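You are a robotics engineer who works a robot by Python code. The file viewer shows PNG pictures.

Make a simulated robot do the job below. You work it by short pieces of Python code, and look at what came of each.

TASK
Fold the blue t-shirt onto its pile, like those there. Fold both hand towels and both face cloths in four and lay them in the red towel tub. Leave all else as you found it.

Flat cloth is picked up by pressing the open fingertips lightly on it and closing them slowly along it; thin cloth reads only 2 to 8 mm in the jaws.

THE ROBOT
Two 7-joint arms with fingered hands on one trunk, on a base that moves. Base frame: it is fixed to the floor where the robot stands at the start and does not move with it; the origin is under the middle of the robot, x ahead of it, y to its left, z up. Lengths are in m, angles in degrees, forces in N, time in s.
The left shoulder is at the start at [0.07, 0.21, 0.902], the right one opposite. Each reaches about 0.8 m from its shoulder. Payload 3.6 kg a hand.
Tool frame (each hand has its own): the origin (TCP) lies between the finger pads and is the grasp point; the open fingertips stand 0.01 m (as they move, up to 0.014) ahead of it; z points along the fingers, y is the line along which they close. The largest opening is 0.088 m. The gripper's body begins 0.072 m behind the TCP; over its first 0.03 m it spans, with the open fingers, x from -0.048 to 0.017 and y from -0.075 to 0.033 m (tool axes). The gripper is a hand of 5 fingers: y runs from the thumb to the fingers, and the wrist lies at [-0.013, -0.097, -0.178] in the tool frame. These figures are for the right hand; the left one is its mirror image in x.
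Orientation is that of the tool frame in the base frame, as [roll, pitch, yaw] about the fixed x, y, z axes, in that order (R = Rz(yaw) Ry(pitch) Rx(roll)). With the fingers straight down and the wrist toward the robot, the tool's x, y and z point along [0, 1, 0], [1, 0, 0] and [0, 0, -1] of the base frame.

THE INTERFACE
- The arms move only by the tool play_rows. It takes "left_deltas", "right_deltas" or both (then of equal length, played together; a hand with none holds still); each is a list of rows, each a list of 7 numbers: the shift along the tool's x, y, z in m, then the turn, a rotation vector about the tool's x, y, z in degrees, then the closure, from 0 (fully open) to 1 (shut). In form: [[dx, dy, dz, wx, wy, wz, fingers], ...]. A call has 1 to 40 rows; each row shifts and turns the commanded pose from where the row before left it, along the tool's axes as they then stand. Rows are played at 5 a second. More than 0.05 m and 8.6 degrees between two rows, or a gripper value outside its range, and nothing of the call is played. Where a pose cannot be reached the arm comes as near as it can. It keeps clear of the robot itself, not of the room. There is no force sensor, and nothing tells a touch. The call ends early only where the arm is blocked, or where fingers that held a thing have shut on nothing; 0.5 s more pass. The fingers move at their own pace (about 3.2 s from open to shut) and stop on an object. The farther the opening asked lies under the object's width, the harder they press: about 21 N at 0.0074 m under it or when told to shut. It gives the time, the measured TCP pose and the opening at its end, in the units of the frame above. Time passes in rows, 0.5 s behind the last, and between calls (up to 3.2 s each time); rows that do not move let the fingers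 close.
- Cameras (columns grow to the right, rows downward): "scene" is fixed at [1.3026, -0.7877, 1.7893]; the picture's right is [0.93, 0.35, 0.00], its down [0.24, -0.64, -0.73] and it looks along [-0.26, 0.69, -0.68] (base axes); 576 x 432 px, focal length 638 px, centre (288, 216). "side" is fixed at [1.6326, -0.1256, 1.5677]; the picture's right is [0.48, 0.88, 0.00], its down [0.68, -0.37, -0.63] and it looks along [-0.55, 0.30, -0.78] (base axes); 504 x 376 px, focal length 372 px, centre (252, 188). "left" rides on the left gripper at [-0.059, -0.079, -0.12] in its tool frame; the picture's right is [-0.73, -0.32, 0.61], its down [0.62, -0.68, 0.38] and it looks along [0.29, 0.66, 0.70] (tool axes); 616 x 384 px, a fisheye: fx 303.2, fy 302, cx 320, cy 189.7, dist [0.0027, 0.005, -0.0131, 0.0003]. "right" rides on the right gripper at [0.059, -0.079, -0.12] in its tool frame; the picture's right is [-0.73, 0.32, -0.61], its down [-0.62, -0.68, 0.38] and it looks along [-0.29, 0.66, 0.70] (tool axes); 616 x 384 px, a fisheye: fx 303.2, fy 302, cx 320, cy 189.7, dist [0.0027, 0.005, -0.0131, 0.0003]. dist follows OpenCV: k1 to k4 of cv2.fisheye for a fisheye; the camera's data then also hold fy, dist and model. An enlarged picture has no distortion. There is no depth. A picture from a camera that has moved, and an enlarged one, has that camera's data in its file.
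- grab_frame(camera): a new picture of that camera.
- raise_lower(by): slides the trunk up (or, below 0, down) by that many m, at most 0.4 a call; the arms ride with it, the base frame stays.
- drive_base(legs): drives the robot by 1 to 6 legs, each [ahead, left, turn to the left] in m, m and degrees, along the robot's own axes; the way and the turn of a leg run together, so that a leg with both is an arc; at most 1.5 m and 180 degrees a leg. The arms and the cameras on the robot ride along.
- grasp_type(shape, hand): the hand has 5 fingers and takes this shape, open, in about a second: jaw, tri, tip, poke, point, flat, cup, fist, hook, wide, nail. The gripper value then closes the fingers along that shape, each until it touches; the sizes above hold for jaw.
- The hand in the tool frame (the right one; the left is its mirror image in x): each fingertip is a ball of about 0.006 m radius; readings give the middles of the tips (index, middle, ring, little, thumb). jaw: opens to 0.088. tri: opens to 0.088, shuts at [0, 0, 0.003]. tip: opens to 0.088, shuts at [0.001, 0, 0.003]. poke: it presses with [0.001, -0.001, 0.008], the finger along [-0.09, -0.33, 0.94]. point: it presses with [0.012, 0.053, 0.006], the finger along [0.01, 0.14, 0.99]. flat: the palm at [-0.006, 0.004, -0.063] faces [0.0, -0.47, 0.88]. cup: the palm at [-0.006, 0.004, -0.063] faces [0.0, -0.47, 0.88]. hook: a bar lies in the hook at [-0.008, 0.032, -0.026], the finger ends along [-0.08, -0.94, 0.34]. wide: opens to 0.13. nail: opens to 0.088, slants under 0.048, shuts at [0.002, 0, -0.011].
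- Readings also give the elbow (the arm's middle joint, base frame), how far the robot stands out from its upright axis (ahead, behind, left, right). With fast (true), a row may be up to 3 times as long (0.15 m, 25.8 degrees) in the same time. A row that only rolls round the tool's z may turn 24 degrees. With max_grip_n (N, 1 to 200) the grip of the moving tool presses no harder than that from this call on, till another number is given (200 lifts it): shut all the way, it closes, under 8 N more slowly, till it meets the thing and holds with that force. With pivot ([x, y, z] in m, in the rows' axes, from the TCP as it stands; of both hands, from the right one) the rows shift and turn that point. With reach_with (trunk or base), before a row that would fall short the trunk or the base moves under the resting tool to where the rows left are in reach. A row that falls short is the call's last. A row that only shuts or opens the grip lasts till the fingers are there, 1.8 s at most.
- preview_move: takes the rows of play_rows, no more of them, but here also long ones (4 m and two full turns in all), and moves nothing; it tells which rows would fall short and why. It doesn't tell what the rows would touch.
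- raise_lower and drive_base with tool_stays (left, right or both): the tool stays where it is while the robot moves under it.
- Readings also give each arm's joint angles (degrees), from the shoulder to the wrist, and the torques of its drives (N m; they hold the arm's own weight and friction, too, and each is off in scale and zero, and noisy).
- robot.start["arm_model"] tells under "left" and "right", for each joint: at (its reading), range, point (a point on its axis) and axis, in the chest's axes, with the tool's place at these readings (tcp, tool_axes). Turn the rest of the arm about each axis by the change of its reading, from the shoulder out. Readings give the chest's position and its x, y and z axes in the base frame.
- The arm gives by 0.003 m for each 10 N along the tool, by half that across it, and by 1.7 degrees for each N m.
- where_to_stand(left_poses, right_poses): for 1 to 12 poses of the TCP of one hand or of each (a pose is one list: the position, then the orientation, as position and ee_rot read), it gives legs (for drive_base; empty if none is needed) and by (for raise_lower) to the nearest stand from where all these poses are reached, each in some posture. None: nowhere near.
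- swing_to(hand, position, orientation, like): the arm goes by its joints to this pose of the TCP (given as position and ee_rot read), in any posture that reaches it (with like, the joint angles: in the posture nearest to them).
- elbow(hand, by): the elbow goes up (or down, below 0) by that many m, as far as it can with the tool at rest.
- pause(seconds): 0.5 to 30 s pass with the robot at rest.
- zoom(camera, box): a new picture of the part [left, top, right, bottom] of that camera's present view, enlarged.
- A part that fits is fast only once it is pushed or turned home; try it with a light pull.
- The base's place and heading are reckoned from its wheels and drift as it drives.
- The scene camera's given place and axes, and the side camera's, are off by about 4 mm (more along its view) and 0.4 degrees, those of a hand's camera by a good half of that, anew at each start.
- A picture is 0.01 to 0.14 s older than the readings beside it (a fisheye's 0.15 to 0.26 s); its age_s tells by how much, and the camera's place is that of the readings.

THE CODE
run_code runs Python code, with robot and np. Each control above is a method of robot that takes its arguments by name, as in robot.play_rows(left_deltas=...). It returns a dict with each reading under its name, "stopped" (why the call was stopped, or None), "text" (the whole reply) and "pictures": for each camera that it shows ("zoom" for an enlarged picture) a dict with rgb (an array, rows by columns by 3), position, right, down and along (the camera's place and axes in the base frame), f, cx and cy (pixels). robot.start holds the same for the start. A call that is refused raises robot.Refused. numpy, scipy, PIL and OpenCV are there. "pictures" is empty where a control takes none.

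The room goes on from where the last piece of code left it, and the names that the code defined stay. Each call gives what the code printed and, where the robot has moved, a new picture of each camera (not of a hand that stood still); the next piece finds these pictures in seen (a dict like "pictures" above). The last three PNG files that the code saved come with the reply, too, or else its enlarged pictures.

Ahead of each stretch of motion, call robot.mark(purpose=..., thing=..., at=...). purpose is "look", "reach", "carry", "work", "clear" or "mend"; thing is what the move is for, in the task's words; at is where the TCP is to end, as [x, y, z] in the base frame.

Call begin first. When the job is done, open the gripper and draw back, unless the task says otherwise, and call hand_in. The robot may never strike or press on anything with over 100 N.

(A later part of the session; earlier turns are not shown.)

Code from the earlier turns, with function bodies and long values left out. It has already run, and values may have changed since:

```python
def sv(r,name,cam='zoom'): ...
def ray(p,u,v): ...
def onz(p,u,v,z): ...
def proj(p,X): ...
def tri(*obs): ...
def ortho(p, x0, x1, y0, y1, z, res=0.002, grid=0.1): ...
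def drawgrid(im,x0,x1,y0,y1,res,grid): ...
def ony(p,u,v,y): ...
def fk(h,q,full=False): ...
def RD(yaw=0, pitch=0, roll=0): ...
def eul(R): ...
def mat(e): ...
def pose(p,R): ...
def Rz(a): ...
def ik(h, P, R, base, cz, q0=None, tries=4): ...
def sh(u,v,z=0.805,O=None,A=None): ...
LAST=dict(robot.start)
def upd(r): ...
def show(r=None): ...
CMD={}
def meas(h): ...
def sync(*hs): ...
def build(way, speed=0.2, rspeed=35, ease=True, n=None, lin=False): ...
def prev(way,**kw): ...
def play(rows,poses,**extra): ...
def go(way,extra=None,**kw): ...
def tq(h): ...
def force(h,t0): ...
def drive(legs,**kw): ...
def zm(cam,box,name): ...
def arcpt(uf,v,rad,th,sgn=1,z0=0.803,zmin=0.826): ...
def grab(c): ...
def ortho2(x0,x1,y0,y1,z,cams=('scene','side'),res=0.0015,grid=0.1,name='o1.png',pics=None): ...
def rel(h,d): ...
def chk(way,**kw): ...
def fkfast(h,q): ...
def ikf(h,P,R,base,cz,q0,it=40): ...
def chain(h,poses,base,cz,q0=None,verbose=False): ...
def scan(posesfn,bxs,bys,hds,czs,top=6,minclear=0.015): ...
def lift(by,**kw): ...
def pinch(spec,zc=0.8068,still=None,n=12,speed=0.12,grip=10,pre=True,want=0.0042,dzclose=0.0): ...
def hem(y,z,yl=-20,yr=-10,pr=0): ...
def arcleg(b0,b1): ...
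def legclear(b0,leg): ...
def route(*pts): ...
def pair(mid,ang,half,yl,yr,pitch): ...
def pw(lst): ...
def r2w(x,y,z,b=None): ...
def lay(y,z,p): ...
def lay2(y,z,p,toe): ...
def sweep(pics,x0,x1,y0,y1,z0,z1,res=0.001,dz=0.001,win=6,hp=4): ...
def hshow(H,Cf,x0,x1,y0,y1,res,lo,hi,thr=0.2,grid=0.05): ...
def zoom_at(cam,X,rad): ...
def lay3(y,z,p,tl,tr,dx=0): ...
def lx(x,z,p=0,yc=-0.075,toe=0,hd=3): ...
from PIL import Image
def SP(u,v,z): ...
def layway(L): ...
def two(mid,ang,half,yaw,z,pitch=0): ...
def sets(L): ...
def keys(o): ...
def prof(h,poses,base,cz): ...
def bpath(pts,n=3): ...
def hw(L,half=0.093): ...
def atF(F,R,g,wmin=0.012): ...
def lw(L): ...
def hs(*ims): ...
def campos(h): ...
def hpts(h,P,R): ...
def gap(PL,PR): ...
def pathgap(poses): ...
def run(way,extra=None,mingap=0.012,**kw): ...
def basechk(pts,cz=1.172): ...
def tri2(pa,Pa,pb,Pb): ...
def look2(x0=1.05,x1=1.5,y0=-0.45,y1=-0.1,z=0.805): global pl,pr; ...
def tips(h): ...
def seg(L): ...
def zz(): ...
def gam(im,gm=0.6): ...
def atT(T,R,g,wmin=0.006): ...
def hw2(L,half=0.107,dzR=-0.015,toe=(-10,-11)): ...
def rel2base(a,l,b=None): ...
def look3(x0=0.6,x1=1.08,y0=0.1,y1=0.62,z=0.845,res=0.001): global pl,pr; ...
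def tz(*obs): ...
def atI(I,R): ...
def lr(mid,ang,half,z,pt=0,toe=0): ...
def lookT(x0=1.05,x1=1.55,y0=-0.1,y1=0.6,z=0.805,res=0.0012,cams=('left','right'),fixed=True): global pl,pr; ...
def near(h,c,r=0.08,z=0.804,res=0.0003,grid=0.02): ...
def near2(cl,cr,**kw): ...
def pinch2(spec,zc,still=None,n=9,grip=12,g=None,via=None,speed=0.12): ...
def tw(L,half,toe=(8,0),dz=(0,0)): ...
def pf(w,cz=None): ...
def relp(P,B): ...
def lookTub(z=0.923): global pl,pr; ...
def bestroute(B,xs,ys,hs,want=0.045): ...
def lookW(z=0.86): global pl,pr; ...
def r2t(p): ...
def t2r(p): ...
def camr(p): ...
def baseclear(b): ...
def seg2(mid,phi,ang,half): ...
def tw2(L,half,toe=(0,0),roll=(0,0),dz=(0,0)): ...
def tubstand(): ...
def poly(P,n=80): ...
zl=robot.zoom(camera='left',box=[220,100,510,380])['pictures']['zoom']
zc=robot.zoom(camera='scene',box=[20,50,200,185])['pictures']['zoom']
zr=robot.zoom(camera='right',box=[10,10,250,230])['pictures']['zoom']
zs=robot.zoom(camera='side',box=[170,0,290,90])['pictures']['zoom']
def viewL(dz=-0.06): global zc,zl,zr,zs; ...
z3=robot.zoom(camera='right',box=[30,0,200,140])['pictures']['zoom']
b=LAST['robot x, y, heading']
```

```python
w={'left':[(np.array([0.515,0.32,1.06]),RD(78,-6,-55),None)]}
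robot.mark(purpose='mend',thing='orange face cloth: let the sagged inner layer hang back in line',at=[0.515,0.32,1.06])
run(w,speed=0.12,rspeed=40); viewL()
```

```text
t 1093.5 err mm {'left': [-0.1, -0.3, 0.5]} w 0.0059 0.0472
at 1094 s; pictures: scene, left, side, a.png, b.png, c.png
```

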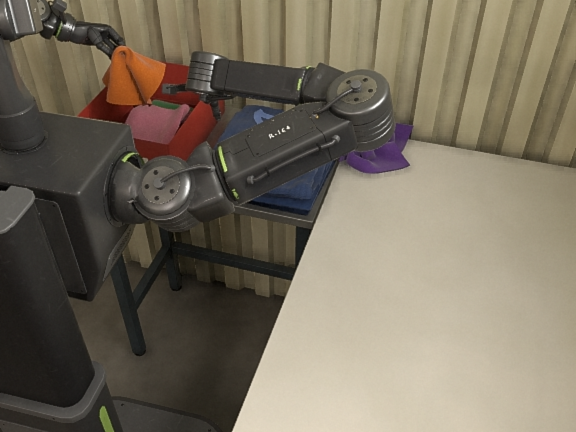

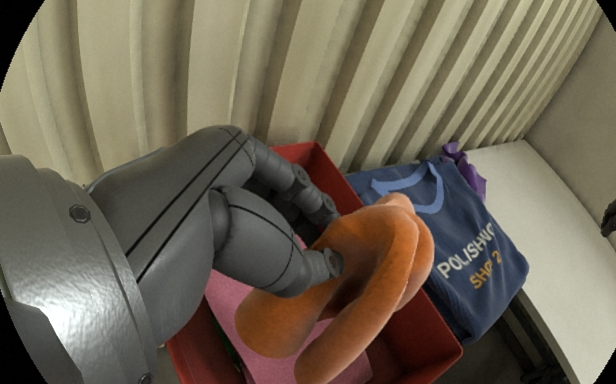

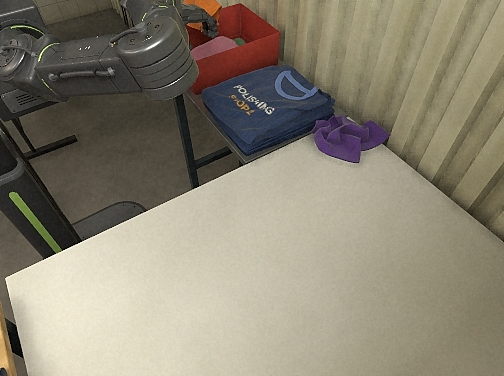

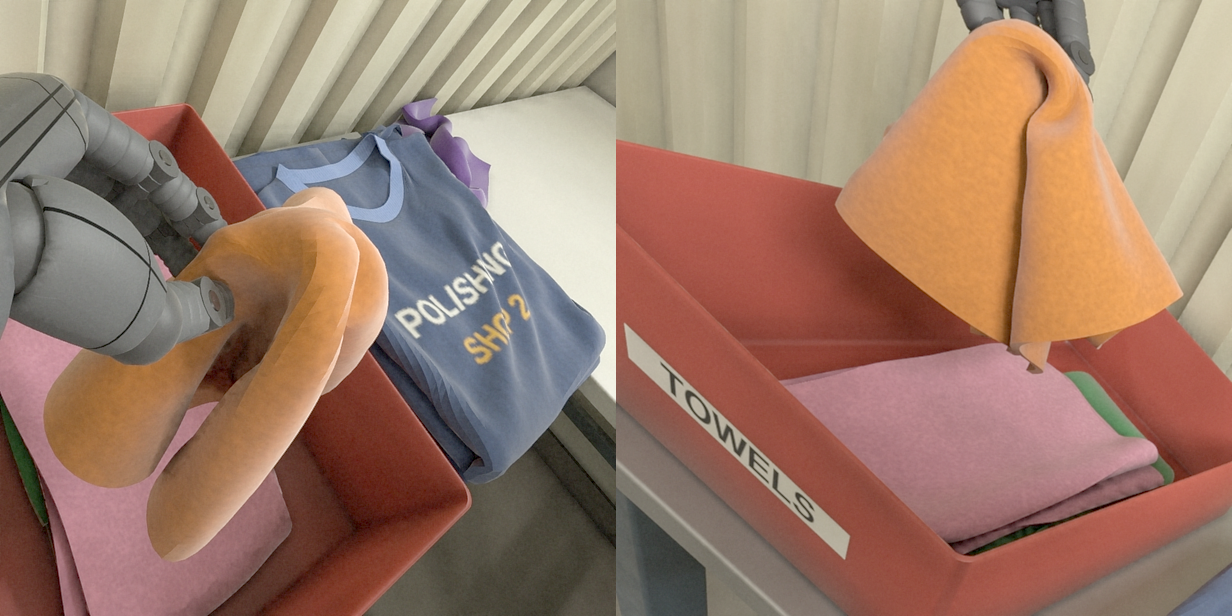

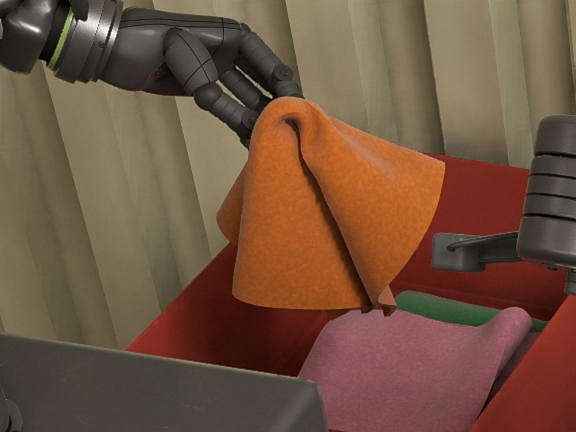

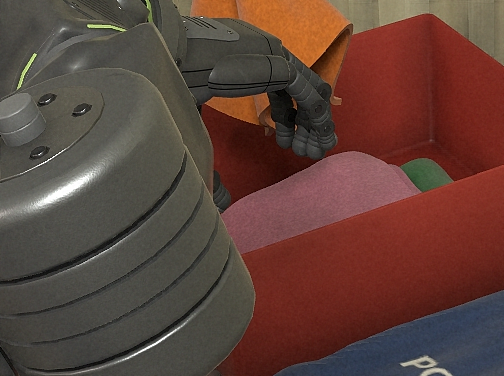

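```python
w={'left':[(np.array([0.538,0.30,1.07]),RD(91,-6,0),None)]}
robot.mark(purpose='mend',thing='orange face cloth: level it again',at=[0.538,0.30,1.07])
run(w,speed=0.12,rspeed=35); viewL()
```

```text
t 1096.5 err mm {'left': [0.5, -0.5, 0.7]} w 0.0059 0.0472
at 1097 s; pictures: scene, left, side, a.png, b.png, c.png
```

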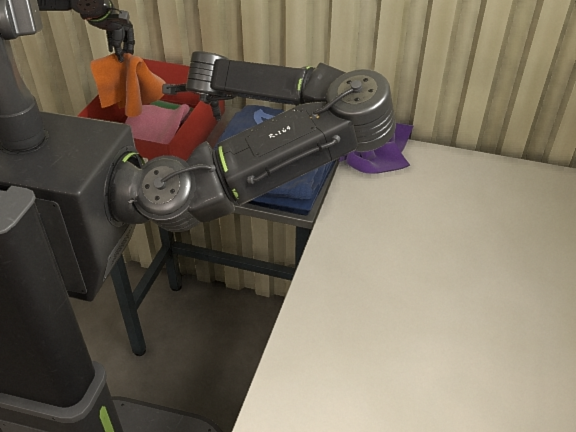

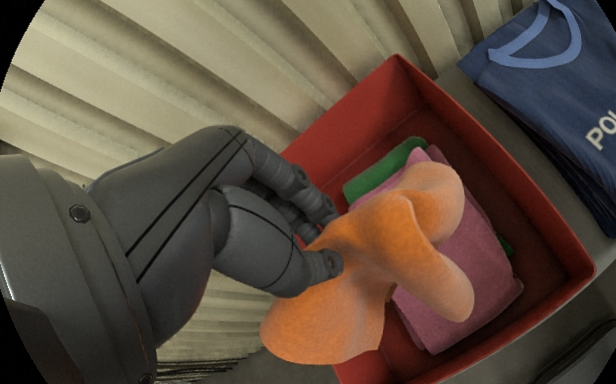

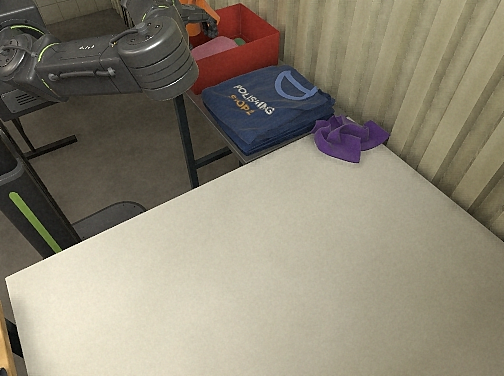

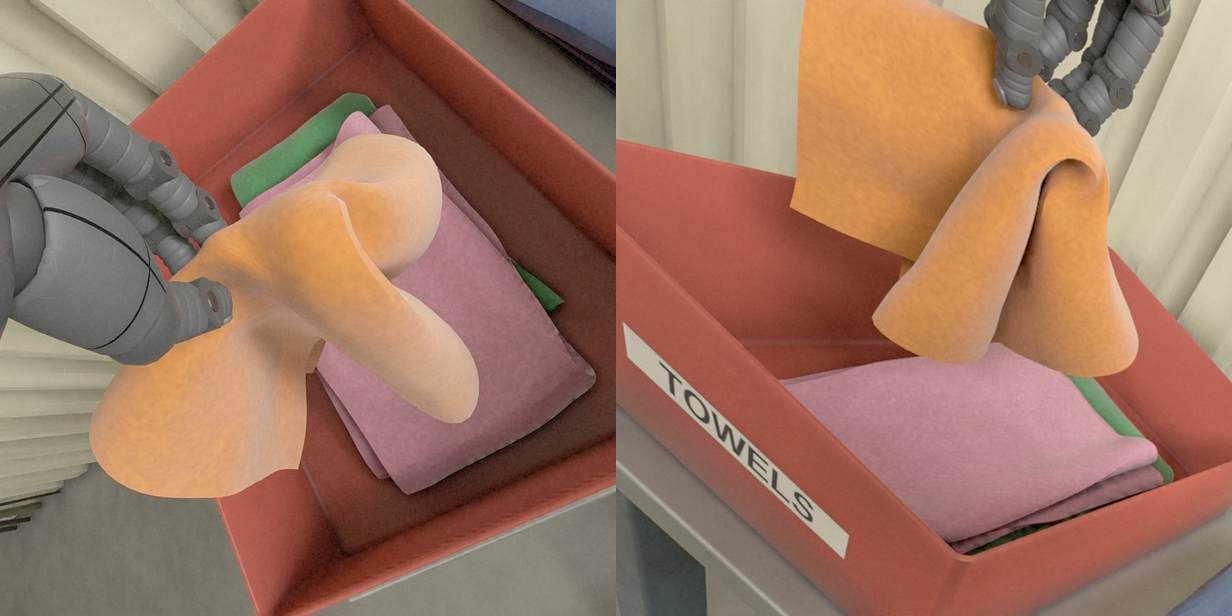

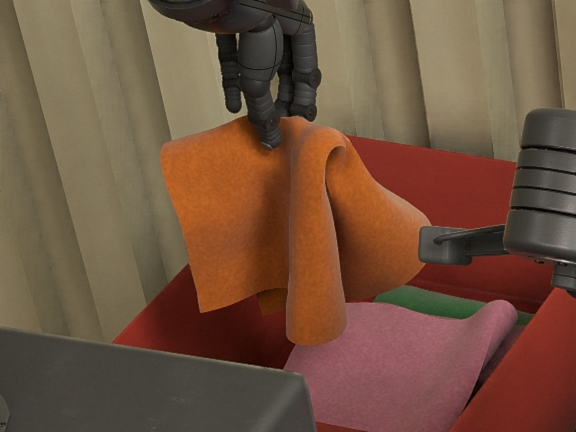

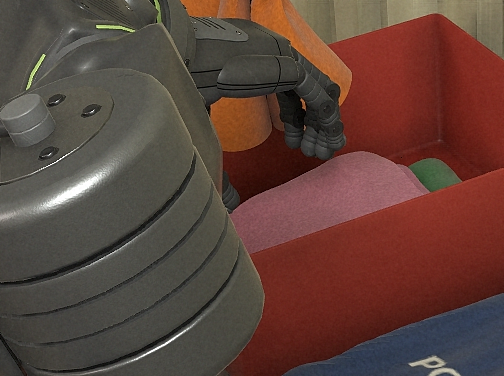

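```python
w={'left':[(np.array([0.545,0.20,1.085]),RD(91,-3),None),(np.array([0.552,0.125,1.06]),RD(91,-3),None),(np.array([0.555,0.125,0.995]),RD(91,-6),None),(np.array([0.553,0.19,0.972]),RD(91,-12),None),(np.array([0.548,0.275,0.945]),RD(91,-16),None)]}
pf(w)
robot.mark(purpose='carry',thing='orange face cloth: draw it in over the tub rim',at=[0.548,0.275,0.945])
run(w,speed=0.13); viewL(-0.02)
```

```text
{'left': [19, 10, 10, 21, 23]}
t 1101.8 err mm {'left': [-0.5, 0.6, 1.1]} w 0.0059 0.0472
at 1102 s; pictures: scene, left, side, a.png, b.png, c.png
```

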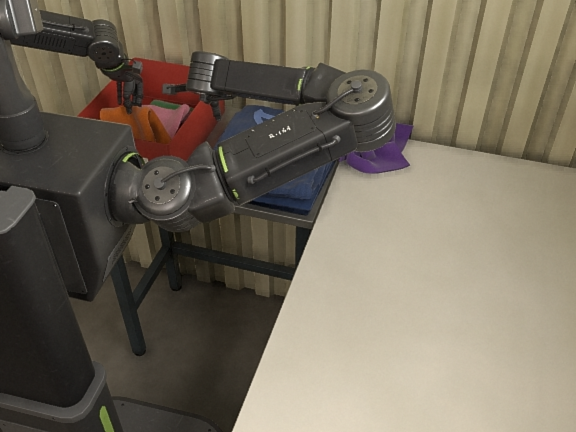

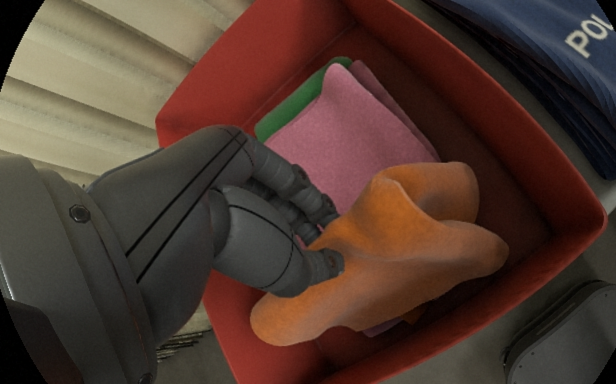

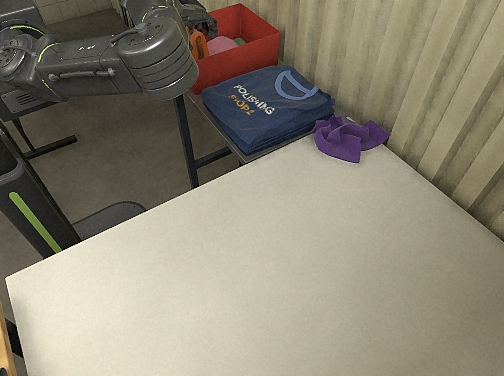

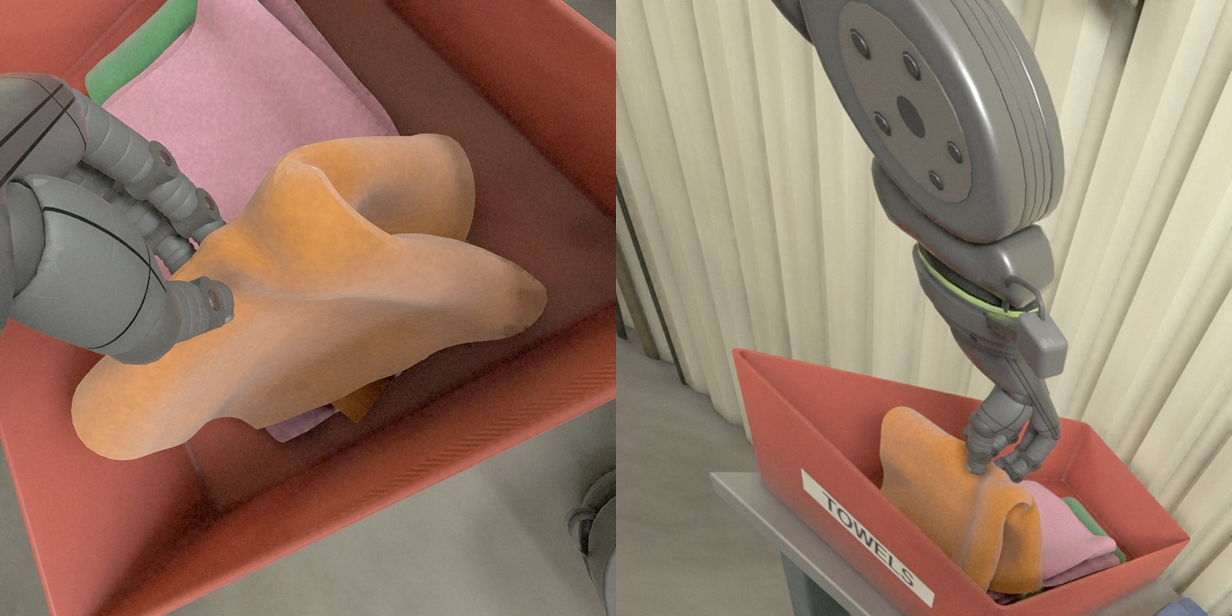

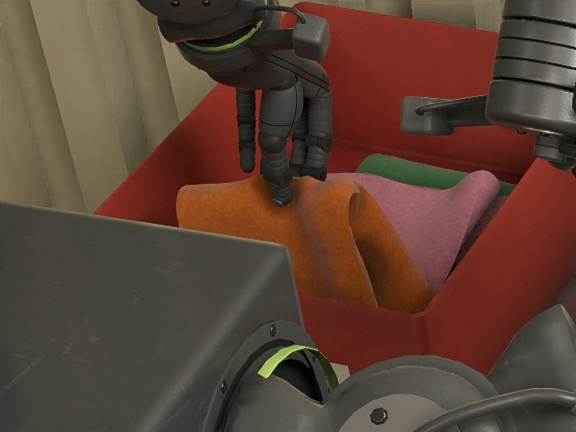

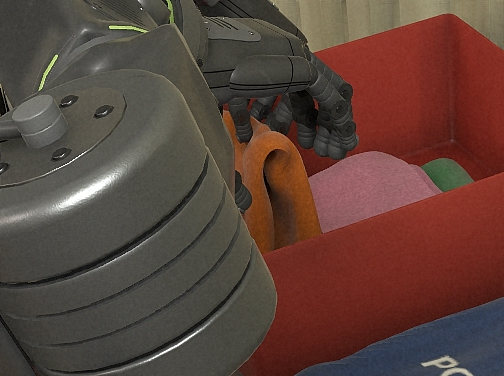

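```python
w={'left':[(np.array([0.54,0.325,0.915]),RD(92,-16),None),(np.array([0.535,0.385,0.875]),RD(93,-16),None)]}
pf(w)
robot.mark(purpose='carry',thing='orange face cloth: lay it on the towels',at=[0.535,0.385,0.875])
run(w,speed=0.1); viewL(-0.0)
pl=grab('left'); pr=grab('right')
Image.fromarray(np.hstack([ortho(p,0.40,0.70,0.17,0.50,0.85,res=0.0006,grid=0.05) for p in (pl,pr)])).save('c.png')
```

```text
{'left': [24, 18]}
t 1104.6 err mm {'left': [-0.5, -0.3, 0.5]} w 0.0059 0.0472
at 1105 s; pictures: scene, left, side, a.png, b.png, c.png
```

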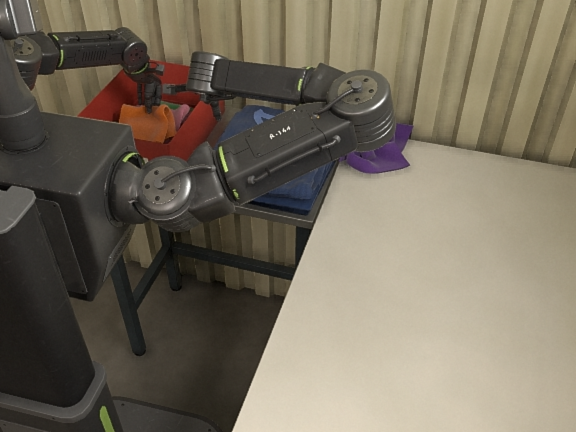

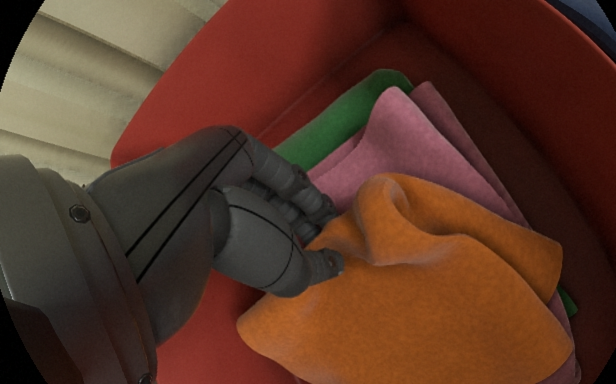

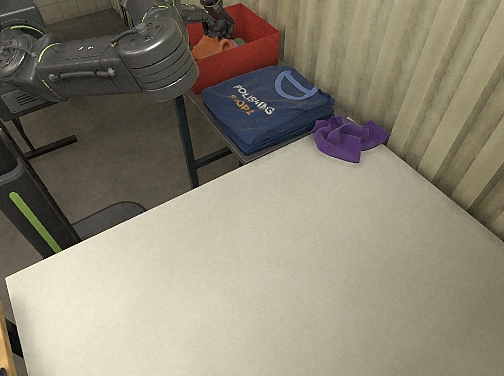

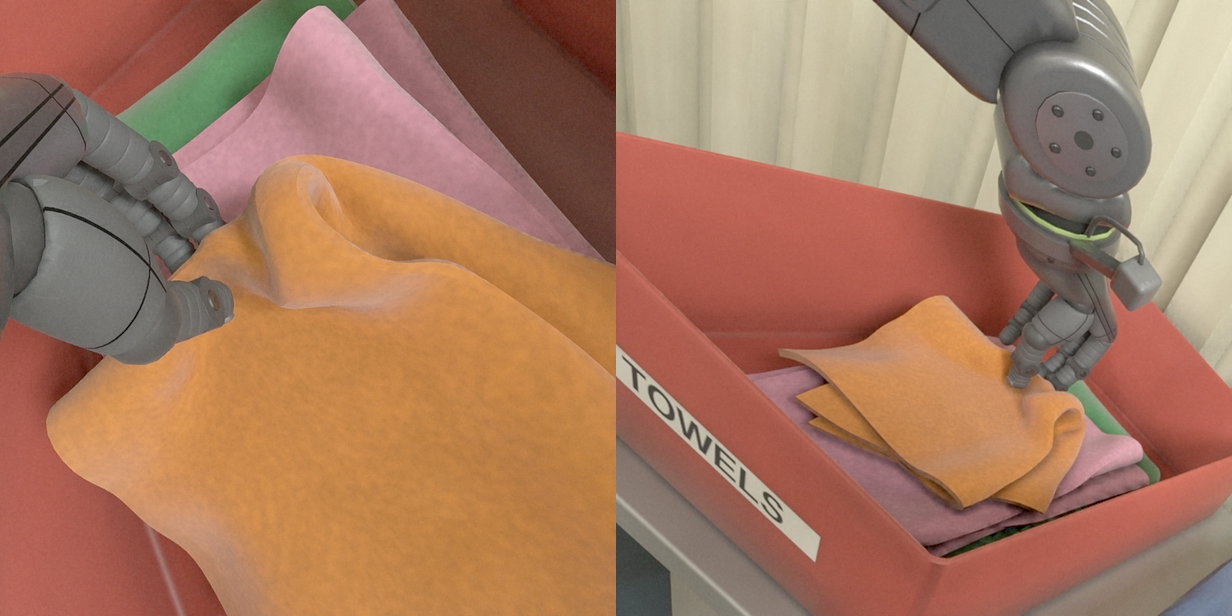

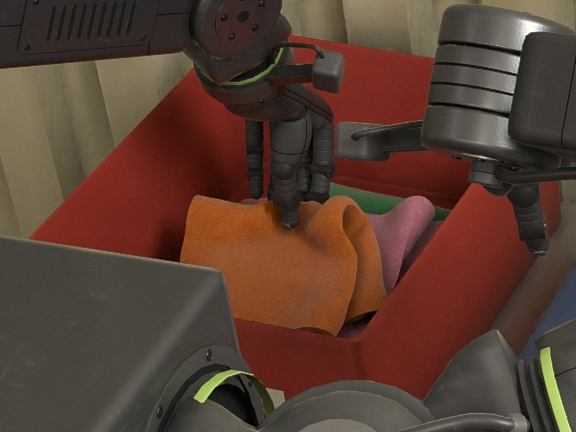

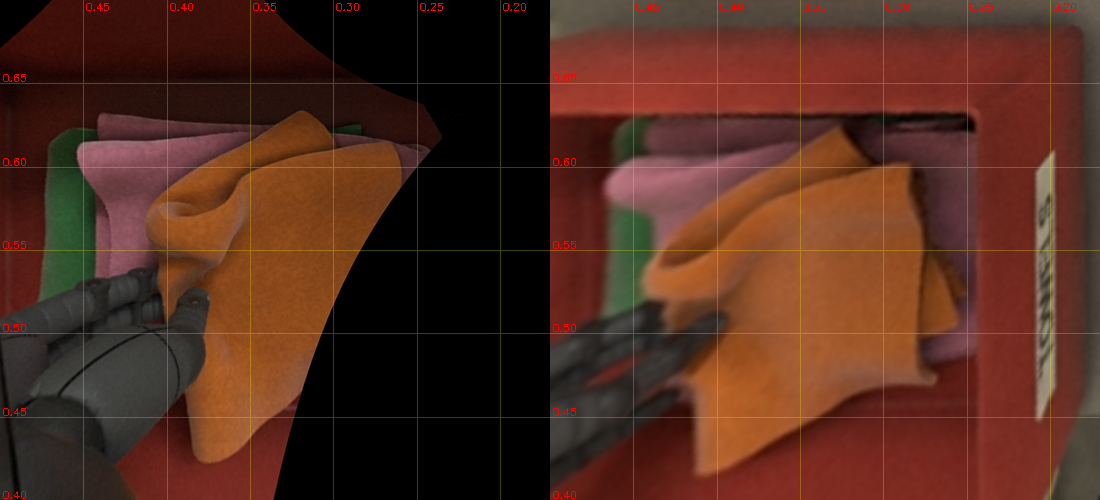

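```python
w={'left':[(np.array([0.535,0.36,0.94]),RD(92,-10),None),(np.array([0.535,0.30,1.06]),RD(91,-3),None),(np.array([0.545,0.19,1.11]),RD(75,0),None)]}
pf(w)
robot.mark(purpose='mend',thing='orange face cloth: back to the table to fold it again',at=[0.545,0.19,1.11])
run(w,speed=0.17)
lookTub(0.84)
BF=[0.693,-0.225,15.0]; legs=route(BF)
for yw in (-60,-75):
  for rl in (40,60,80):
    print(yw,rl,prof('left',[(np.r_[rel2base(0.48,0.08,BF),1.1],RD(yw,0,rl/2)),(np.r_[rel2base(0.52,0.05,BF),1.05],RD(yw,0,rl)),(np.r_[rel2base(0.66,0.05,BF),0.88],RD(yw,0,rl*0.6))],BF,1.17))
```

```text
{'left': [26, 23, 22]}
t 1108.1 err mm {'left': [-0.5, -0.4, 0.6]} w 0.0043 0.0472
leg [  0.057   0.042 -78.   ] clear 0.064
-60 40 [25, 21, 42]
-60 60 [19, 13, 36]
-60 80 [13, 11, 46]
-75 40 [30, 24, 40]
-75 60 [23, 15, 10]
-75 80 [16, 11, 28]
at 1109 s; pictures: scene, left, side, o2.png, o1.png
```

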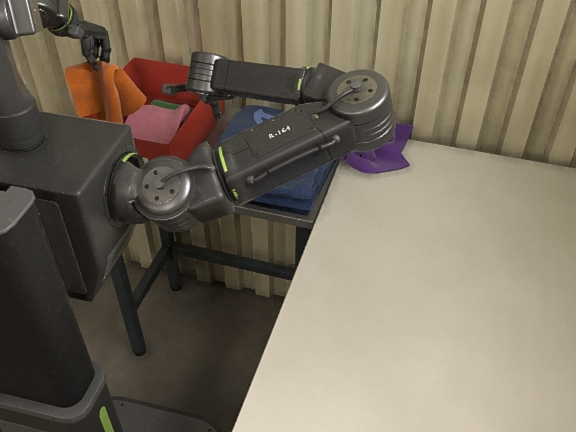

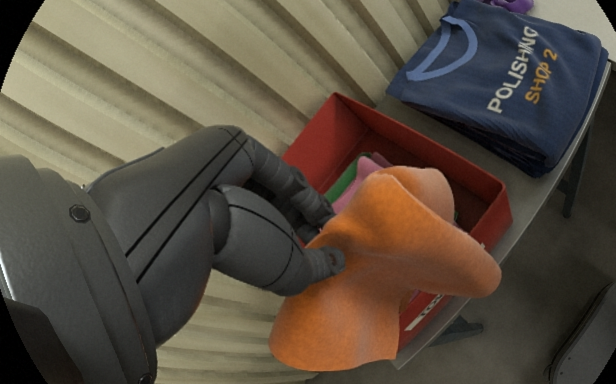

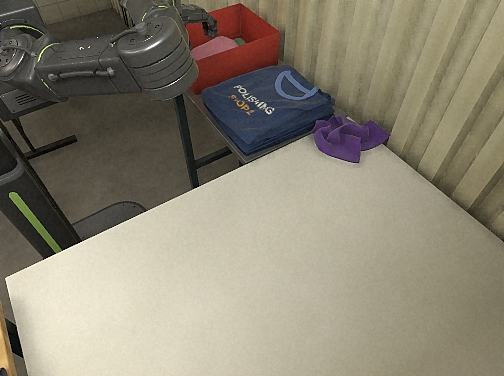

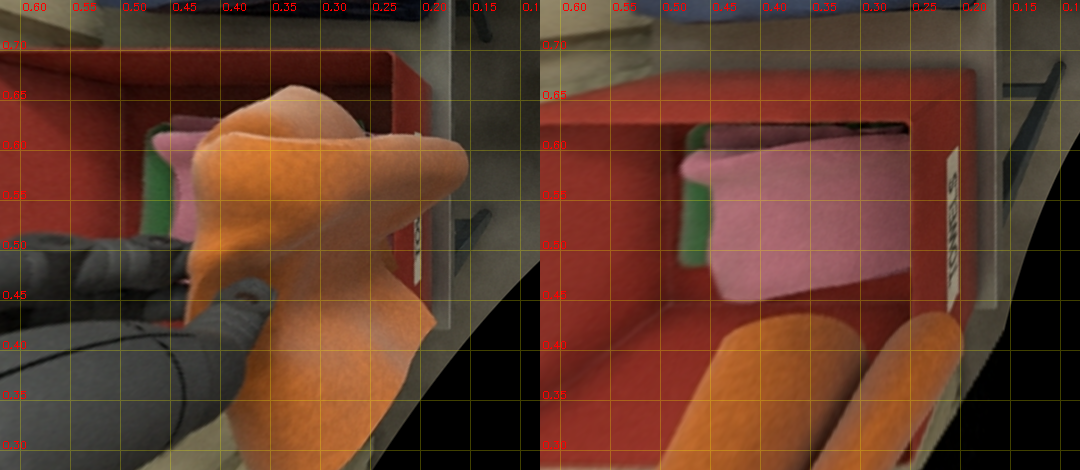

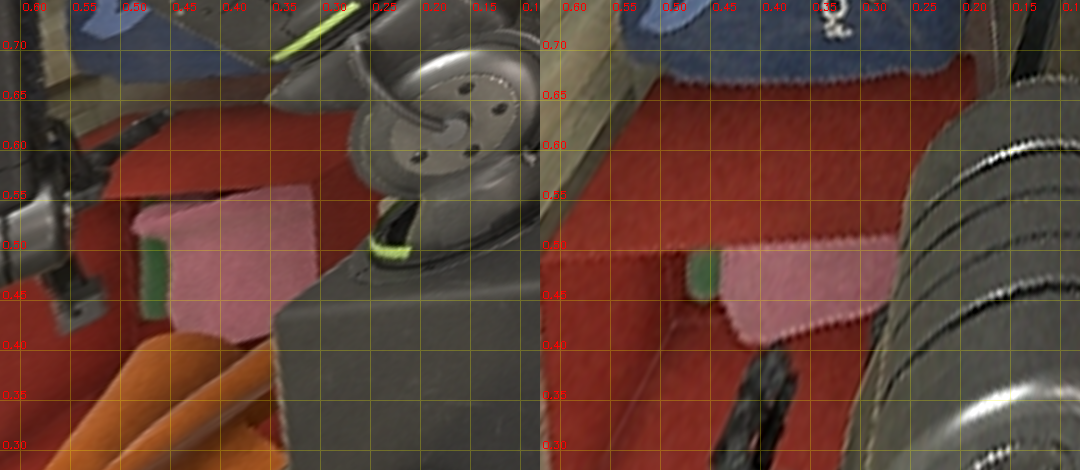

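```python
robot.mark(purpose='mend',thing='orange face cloth: back to the table to fold it again',at=[*rel2base(0.5,0.06,BF),1.1])
drive(legs)
w={'left':[(np.r_[rel2base(0.50,0.10),1.12],RD(-35,0,15),None),(np.r_[rel2base(0.53,0.06),1.10],RD(-68,0,55),None)],
   'right':[(np.r_[rel2base(0.45,-0.19),1.07],RD(24,14),None),(np.r_[rel2base(0.47,-0.24),1.03],RD(26,14),None)]}
pf(w); run(w,speed=0.15); viewL(-0.08)
```

```text
drive -> [0.6937, -0.2223, 13.8] t 1112.5 stopped None w 0.0043 0.0472
{'left': [26, 17], 'right': [2, 8]}
t 1117.0 err mm {'left': [-0.6, 0.0, 0.1], 'right': [-0.1, 1.3, 0.2]} w 0.0043 0.0472
at 1118 s; pictures: scene, right, left, side, a.png, b.png, c.png
```

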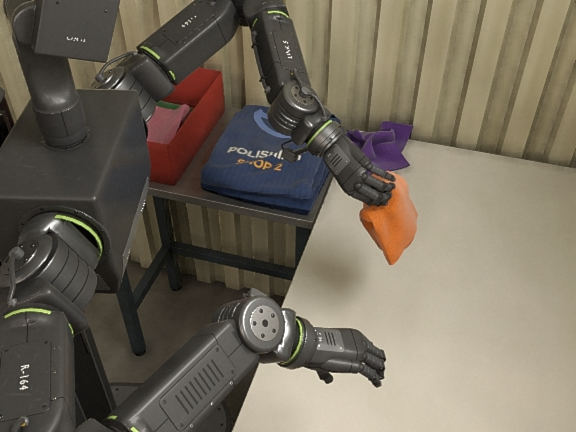

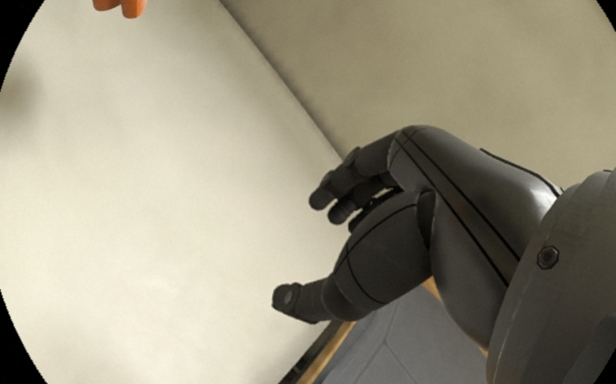

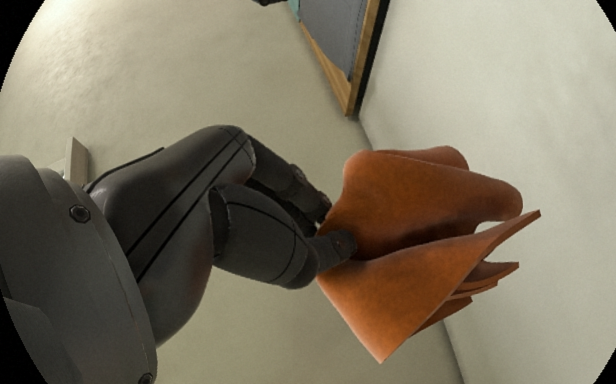

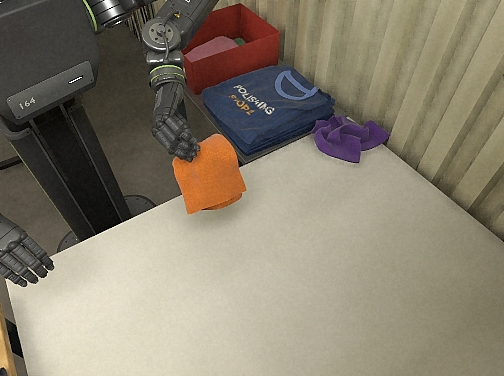

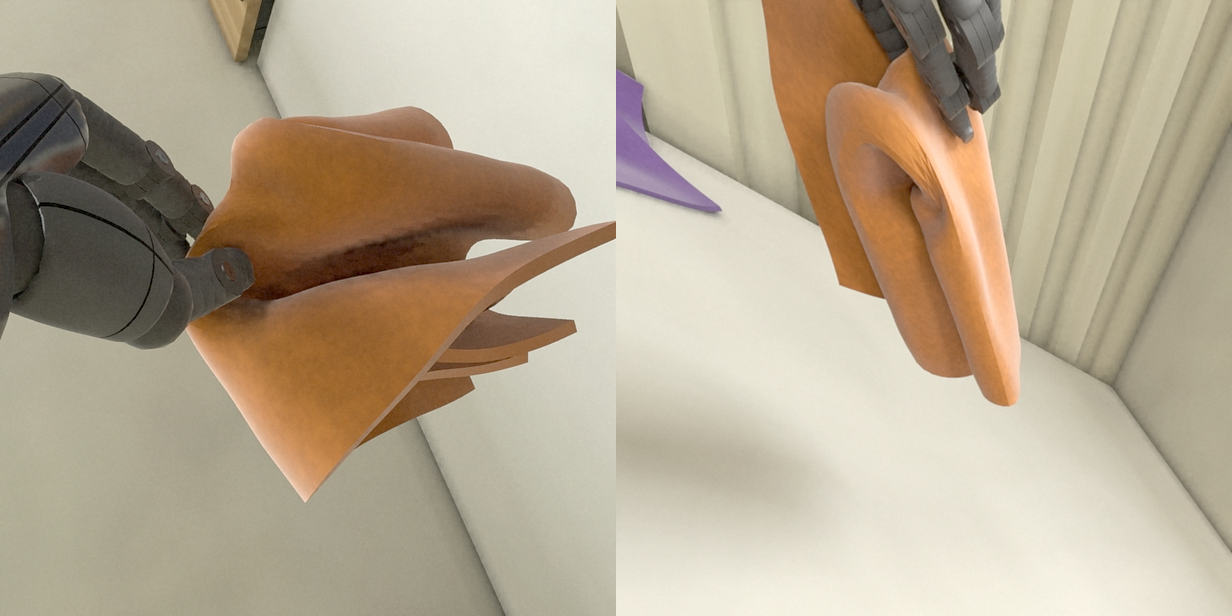

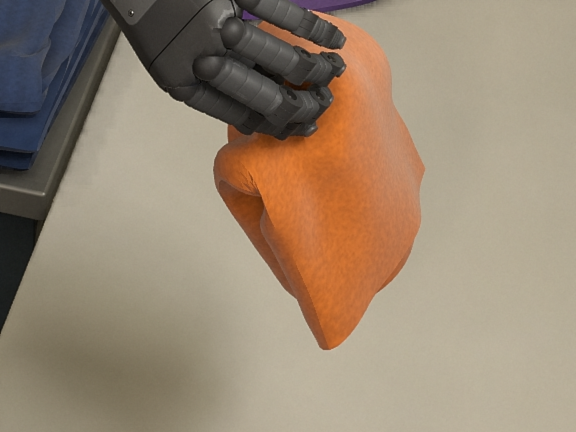

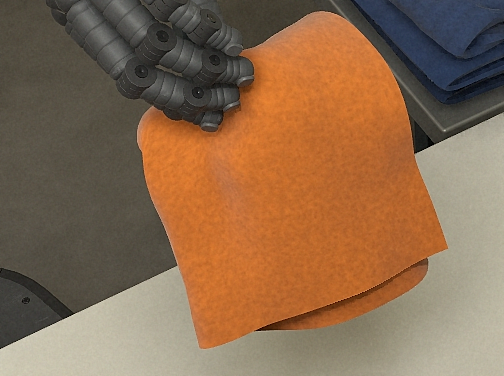

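```python
pl=grab('left')
print('c1',tz((pl,540,212),(zr,223,287)))
print('c4',tz((zl,473,385),(camr(zs),455,241)), tz((zl,473,385),(camr(zc),425,170)))
print('tubes',tz((zr,398,403),(camr(zs),208,339)),tz((zr,345,375),(zl,570,215)))
print(proj(camr(zs),tips('left')),meas('left')[0])
z2=robot.zoom(camera='left',box=[400,170,570,340])['pictures']['zoom']; Image.fromarray(gam(z2['rgb'])).save('a.png')
for n,(u_,v_) in dict(c2=(519,264),c3=(497,283),c4=(472,301)).items():
    o,d=ray(pl,u_,v_); print(n,[np.round(o+d*t,3).tolist() for t in (0.2,0.22,0.24)],[np.round(proj(camr(zs),o+d*t)).tolist() for t in (0.2,0.22,0.24)])
```

```text
c1 (array([ 1.1732, -0.0072,  0.9825]), [0.0005, 0.0005])
c4 (array([1.2576, 0.0325, 1.0028]), [0.0012, 0.0012]) (array([1.2521, 0.0321, 1.0059]), [0.0005, 0.0005])
tubes (array([ 1.2325, -0.0861,  0.9907]), [0.0034, 0.0034]) (array([ 1.2258, -0.0156,  0.9572]), [0.0072, 0.0072])
[[220.5414  99.0633]
 [236.162   78.4271]
 [252.039   52.0824]
 [241.8921  25.9745]
 [235.6999  72.6909]] [ 1.1935 -0.0376  1.1001]
c2 [[1.194, 0.016, 0.997], [1.21, 0.019, 0.985], [1.225, 0.022, 0.972]] [[358.0, 178.0], [381.0, 212.0], [403.0, 245.0]]
c3 [[1.204, 0.021, 1.011], [1.22, 0.024, 1.0], [1.237, 0.028, 0.989]] [[376.0, 166.0], [401.0, 200.0], [425.0, 233.0]]
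c4 [[1.213, 0.025, 1.028], [1.231, 0.029, 1.018], [1.248, 0.032, 1.009]] [[392.0, 152.0], [418.0, 185.0], [445.0, 218.0]]
at 1118 s; pictures: a.png
```

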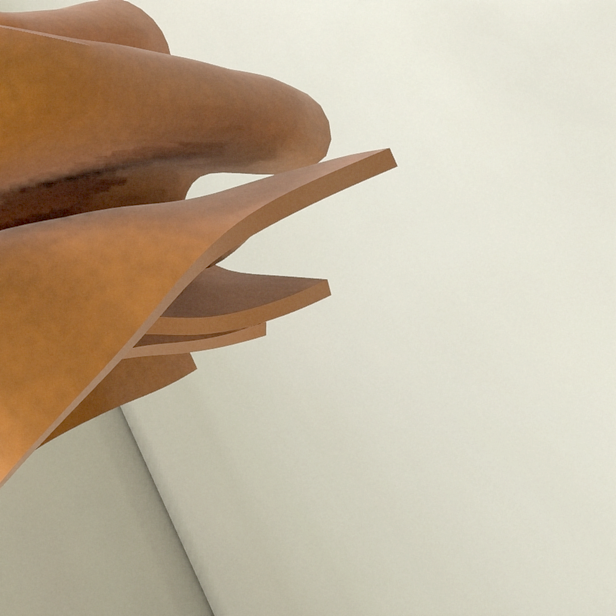

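```python
w={'left':[(np.array([1.15,-0.035,0.99]),RD(-68,0,55),None),(np.array([1.175,-0.04,0.935]),RD(-66,0,52),None),(np.array([1.23,-0.05,0.89]),RD(-50,-4,36),None),(np.array([1.285,-0.06,0.85]),RD(-26,-10,14),None),(np.array([1.315,-0.066,0.835]),RD(-11,-14,0),None)]}
pf(w)
robot.mark(purpose='mend',thing='orange face cloth: lay it on the table and square it',at=[1.315,-0.066,0.835])
run(w,speed=0.12); viewL(0.0); lookT(1.12,1.40,-0.2,0.08,z=0.812,res=0.0005,fixed=False)
```

```text
{'left': [9, 18, 29, 30, 25]}
t 1122.7 err mm {'left': [0.5, -0.5, -0.1]} w 0.0039 0.0472
at 1123 s; pictures: scene, left, side, b.png, c.png, o2.png
```

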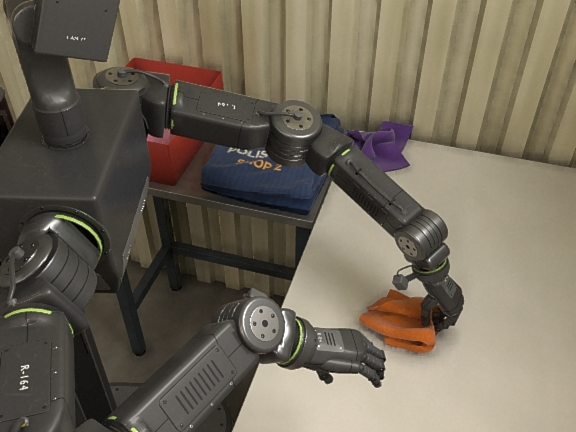

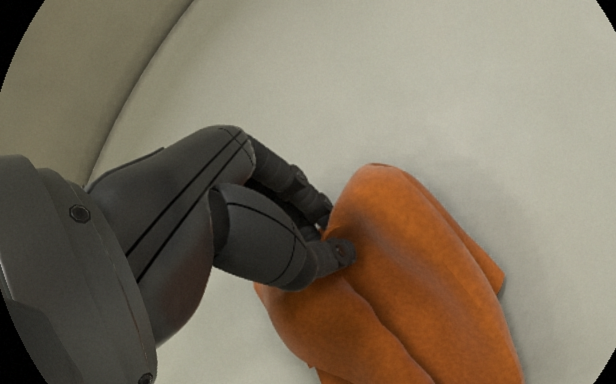

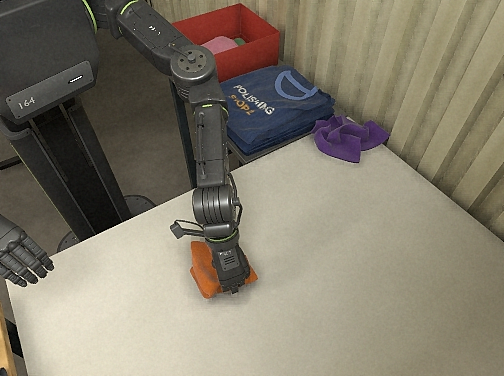

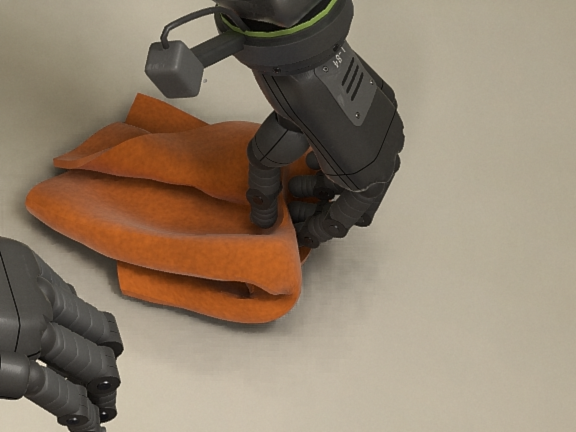

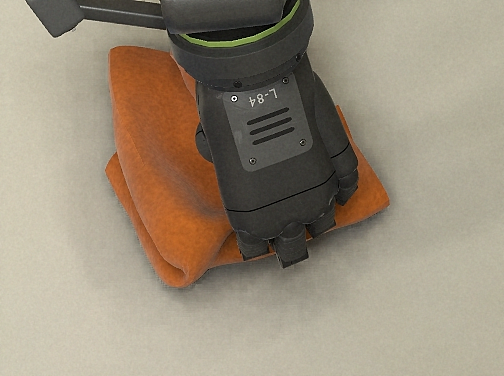

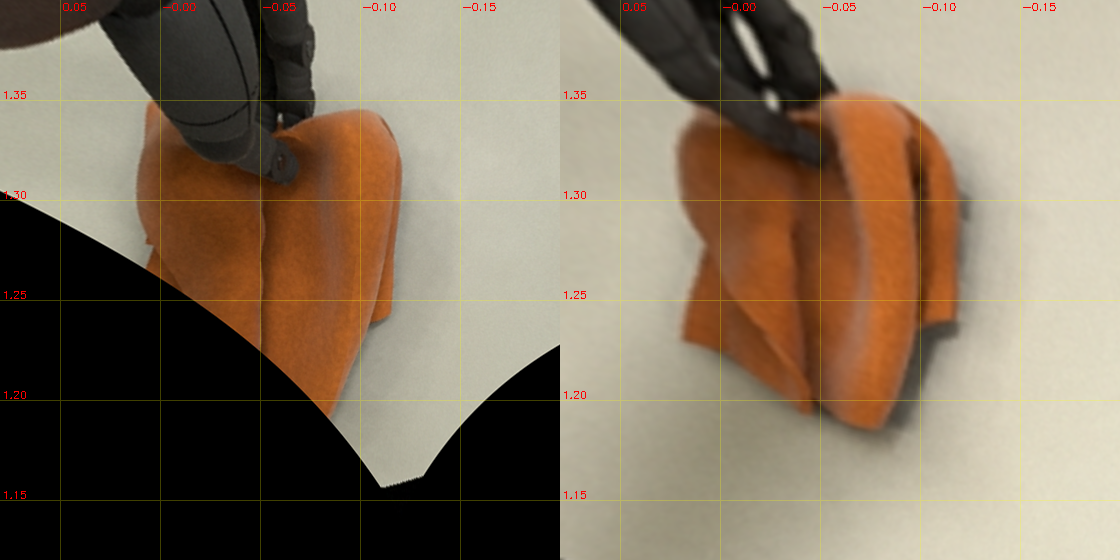

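```python
p0=CMD['left'][0]
w={'left':[(p0+[0.004,0,0.004],None,0.78),(p0+[0.0,0.01,0.06],RD(-11,-6),0.6),(np.array([1.25,0.06,0.97]),RD(-22,0,-22),0.5)],
   'right':[(None,None,None),(None,None,None),(np.array([1.17,-0.25,0.99]),RD(30,10),0.45)]}
pf(w)
robot.mark(purpose='mend',thing='orange face cloth: let go to take it by a corner',at=[1.25,0.06,0.97])
run(w,speed=0.15)
lookT(1.12,1.40,-0.2,0.08,z=0.82,res=0.0005,fixed=False)
def viewX(X,rf=50):
    global zl,zc,zr,zs
    Z={}
    for cam in ('left','right'):
        u_,v_=proj(grab(cam),X); u_=np.clip(u_,rf*1.5,616-rf*1.5); v_=np.clip(v_,rf*1.5,384-rf*1.5); Z[cam]=robot.zoom(camera=cam,box=[int(u_-rf*1.5),int(v_-rf*1.5),int(u_+rf*1.5),int(v_+rf*1.5)])['pictures']['zoom']
    zl,zr=Z['left'],Z['right']; Image.fromarray(np.hstack([gam(zl['rgb']),gam(zr['rgb'])])).save('a.png')
    u_,v_=proj(camr(grab('scene')),X); u_=max(u_,rf*1.33); v_=max(v_,rf); zc=robot.zoom(camera='scene',box=[int(u_-rf*1.33),int(v_-rf),int(u_+rf*1.33),int(v_+rf)])['pictures']['zoom']
    u_,v_=proj(camr(grab('side')),X); v_=max(v_,rf*0.9); zs=robot.zoom(camera='side',box=[int(u_-rf*1.2),int(v_-rf*0.9),int(u_+rf*1.2),int(v_+rf*0.9)])['pictures']['zoom']
    im=np.zeros((432,576+504,3),np.uint8); im[:zc['rgb'].shape[0],:576]=zc['rgb'][:,:576]; im[:zs['rgb'].shape[0],576:]=zs['rgb'][:,:504]; Image.fromarray(im).save('b.png')
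viewX(np.array([1.25,-0.05,0.82]),rf=55)
```

```text
{'left': [23, 33, 32], 'right': [8, 8, 6]}
t 1126.9 err mm {'left': [0.3, -0.5, -0.5], 'right': [0.3, 0.5, 0.6]} w 0.0433 0.0472
at 1127 s; pictures: scene, right, left, side, o2.png, a.png, b.png
```

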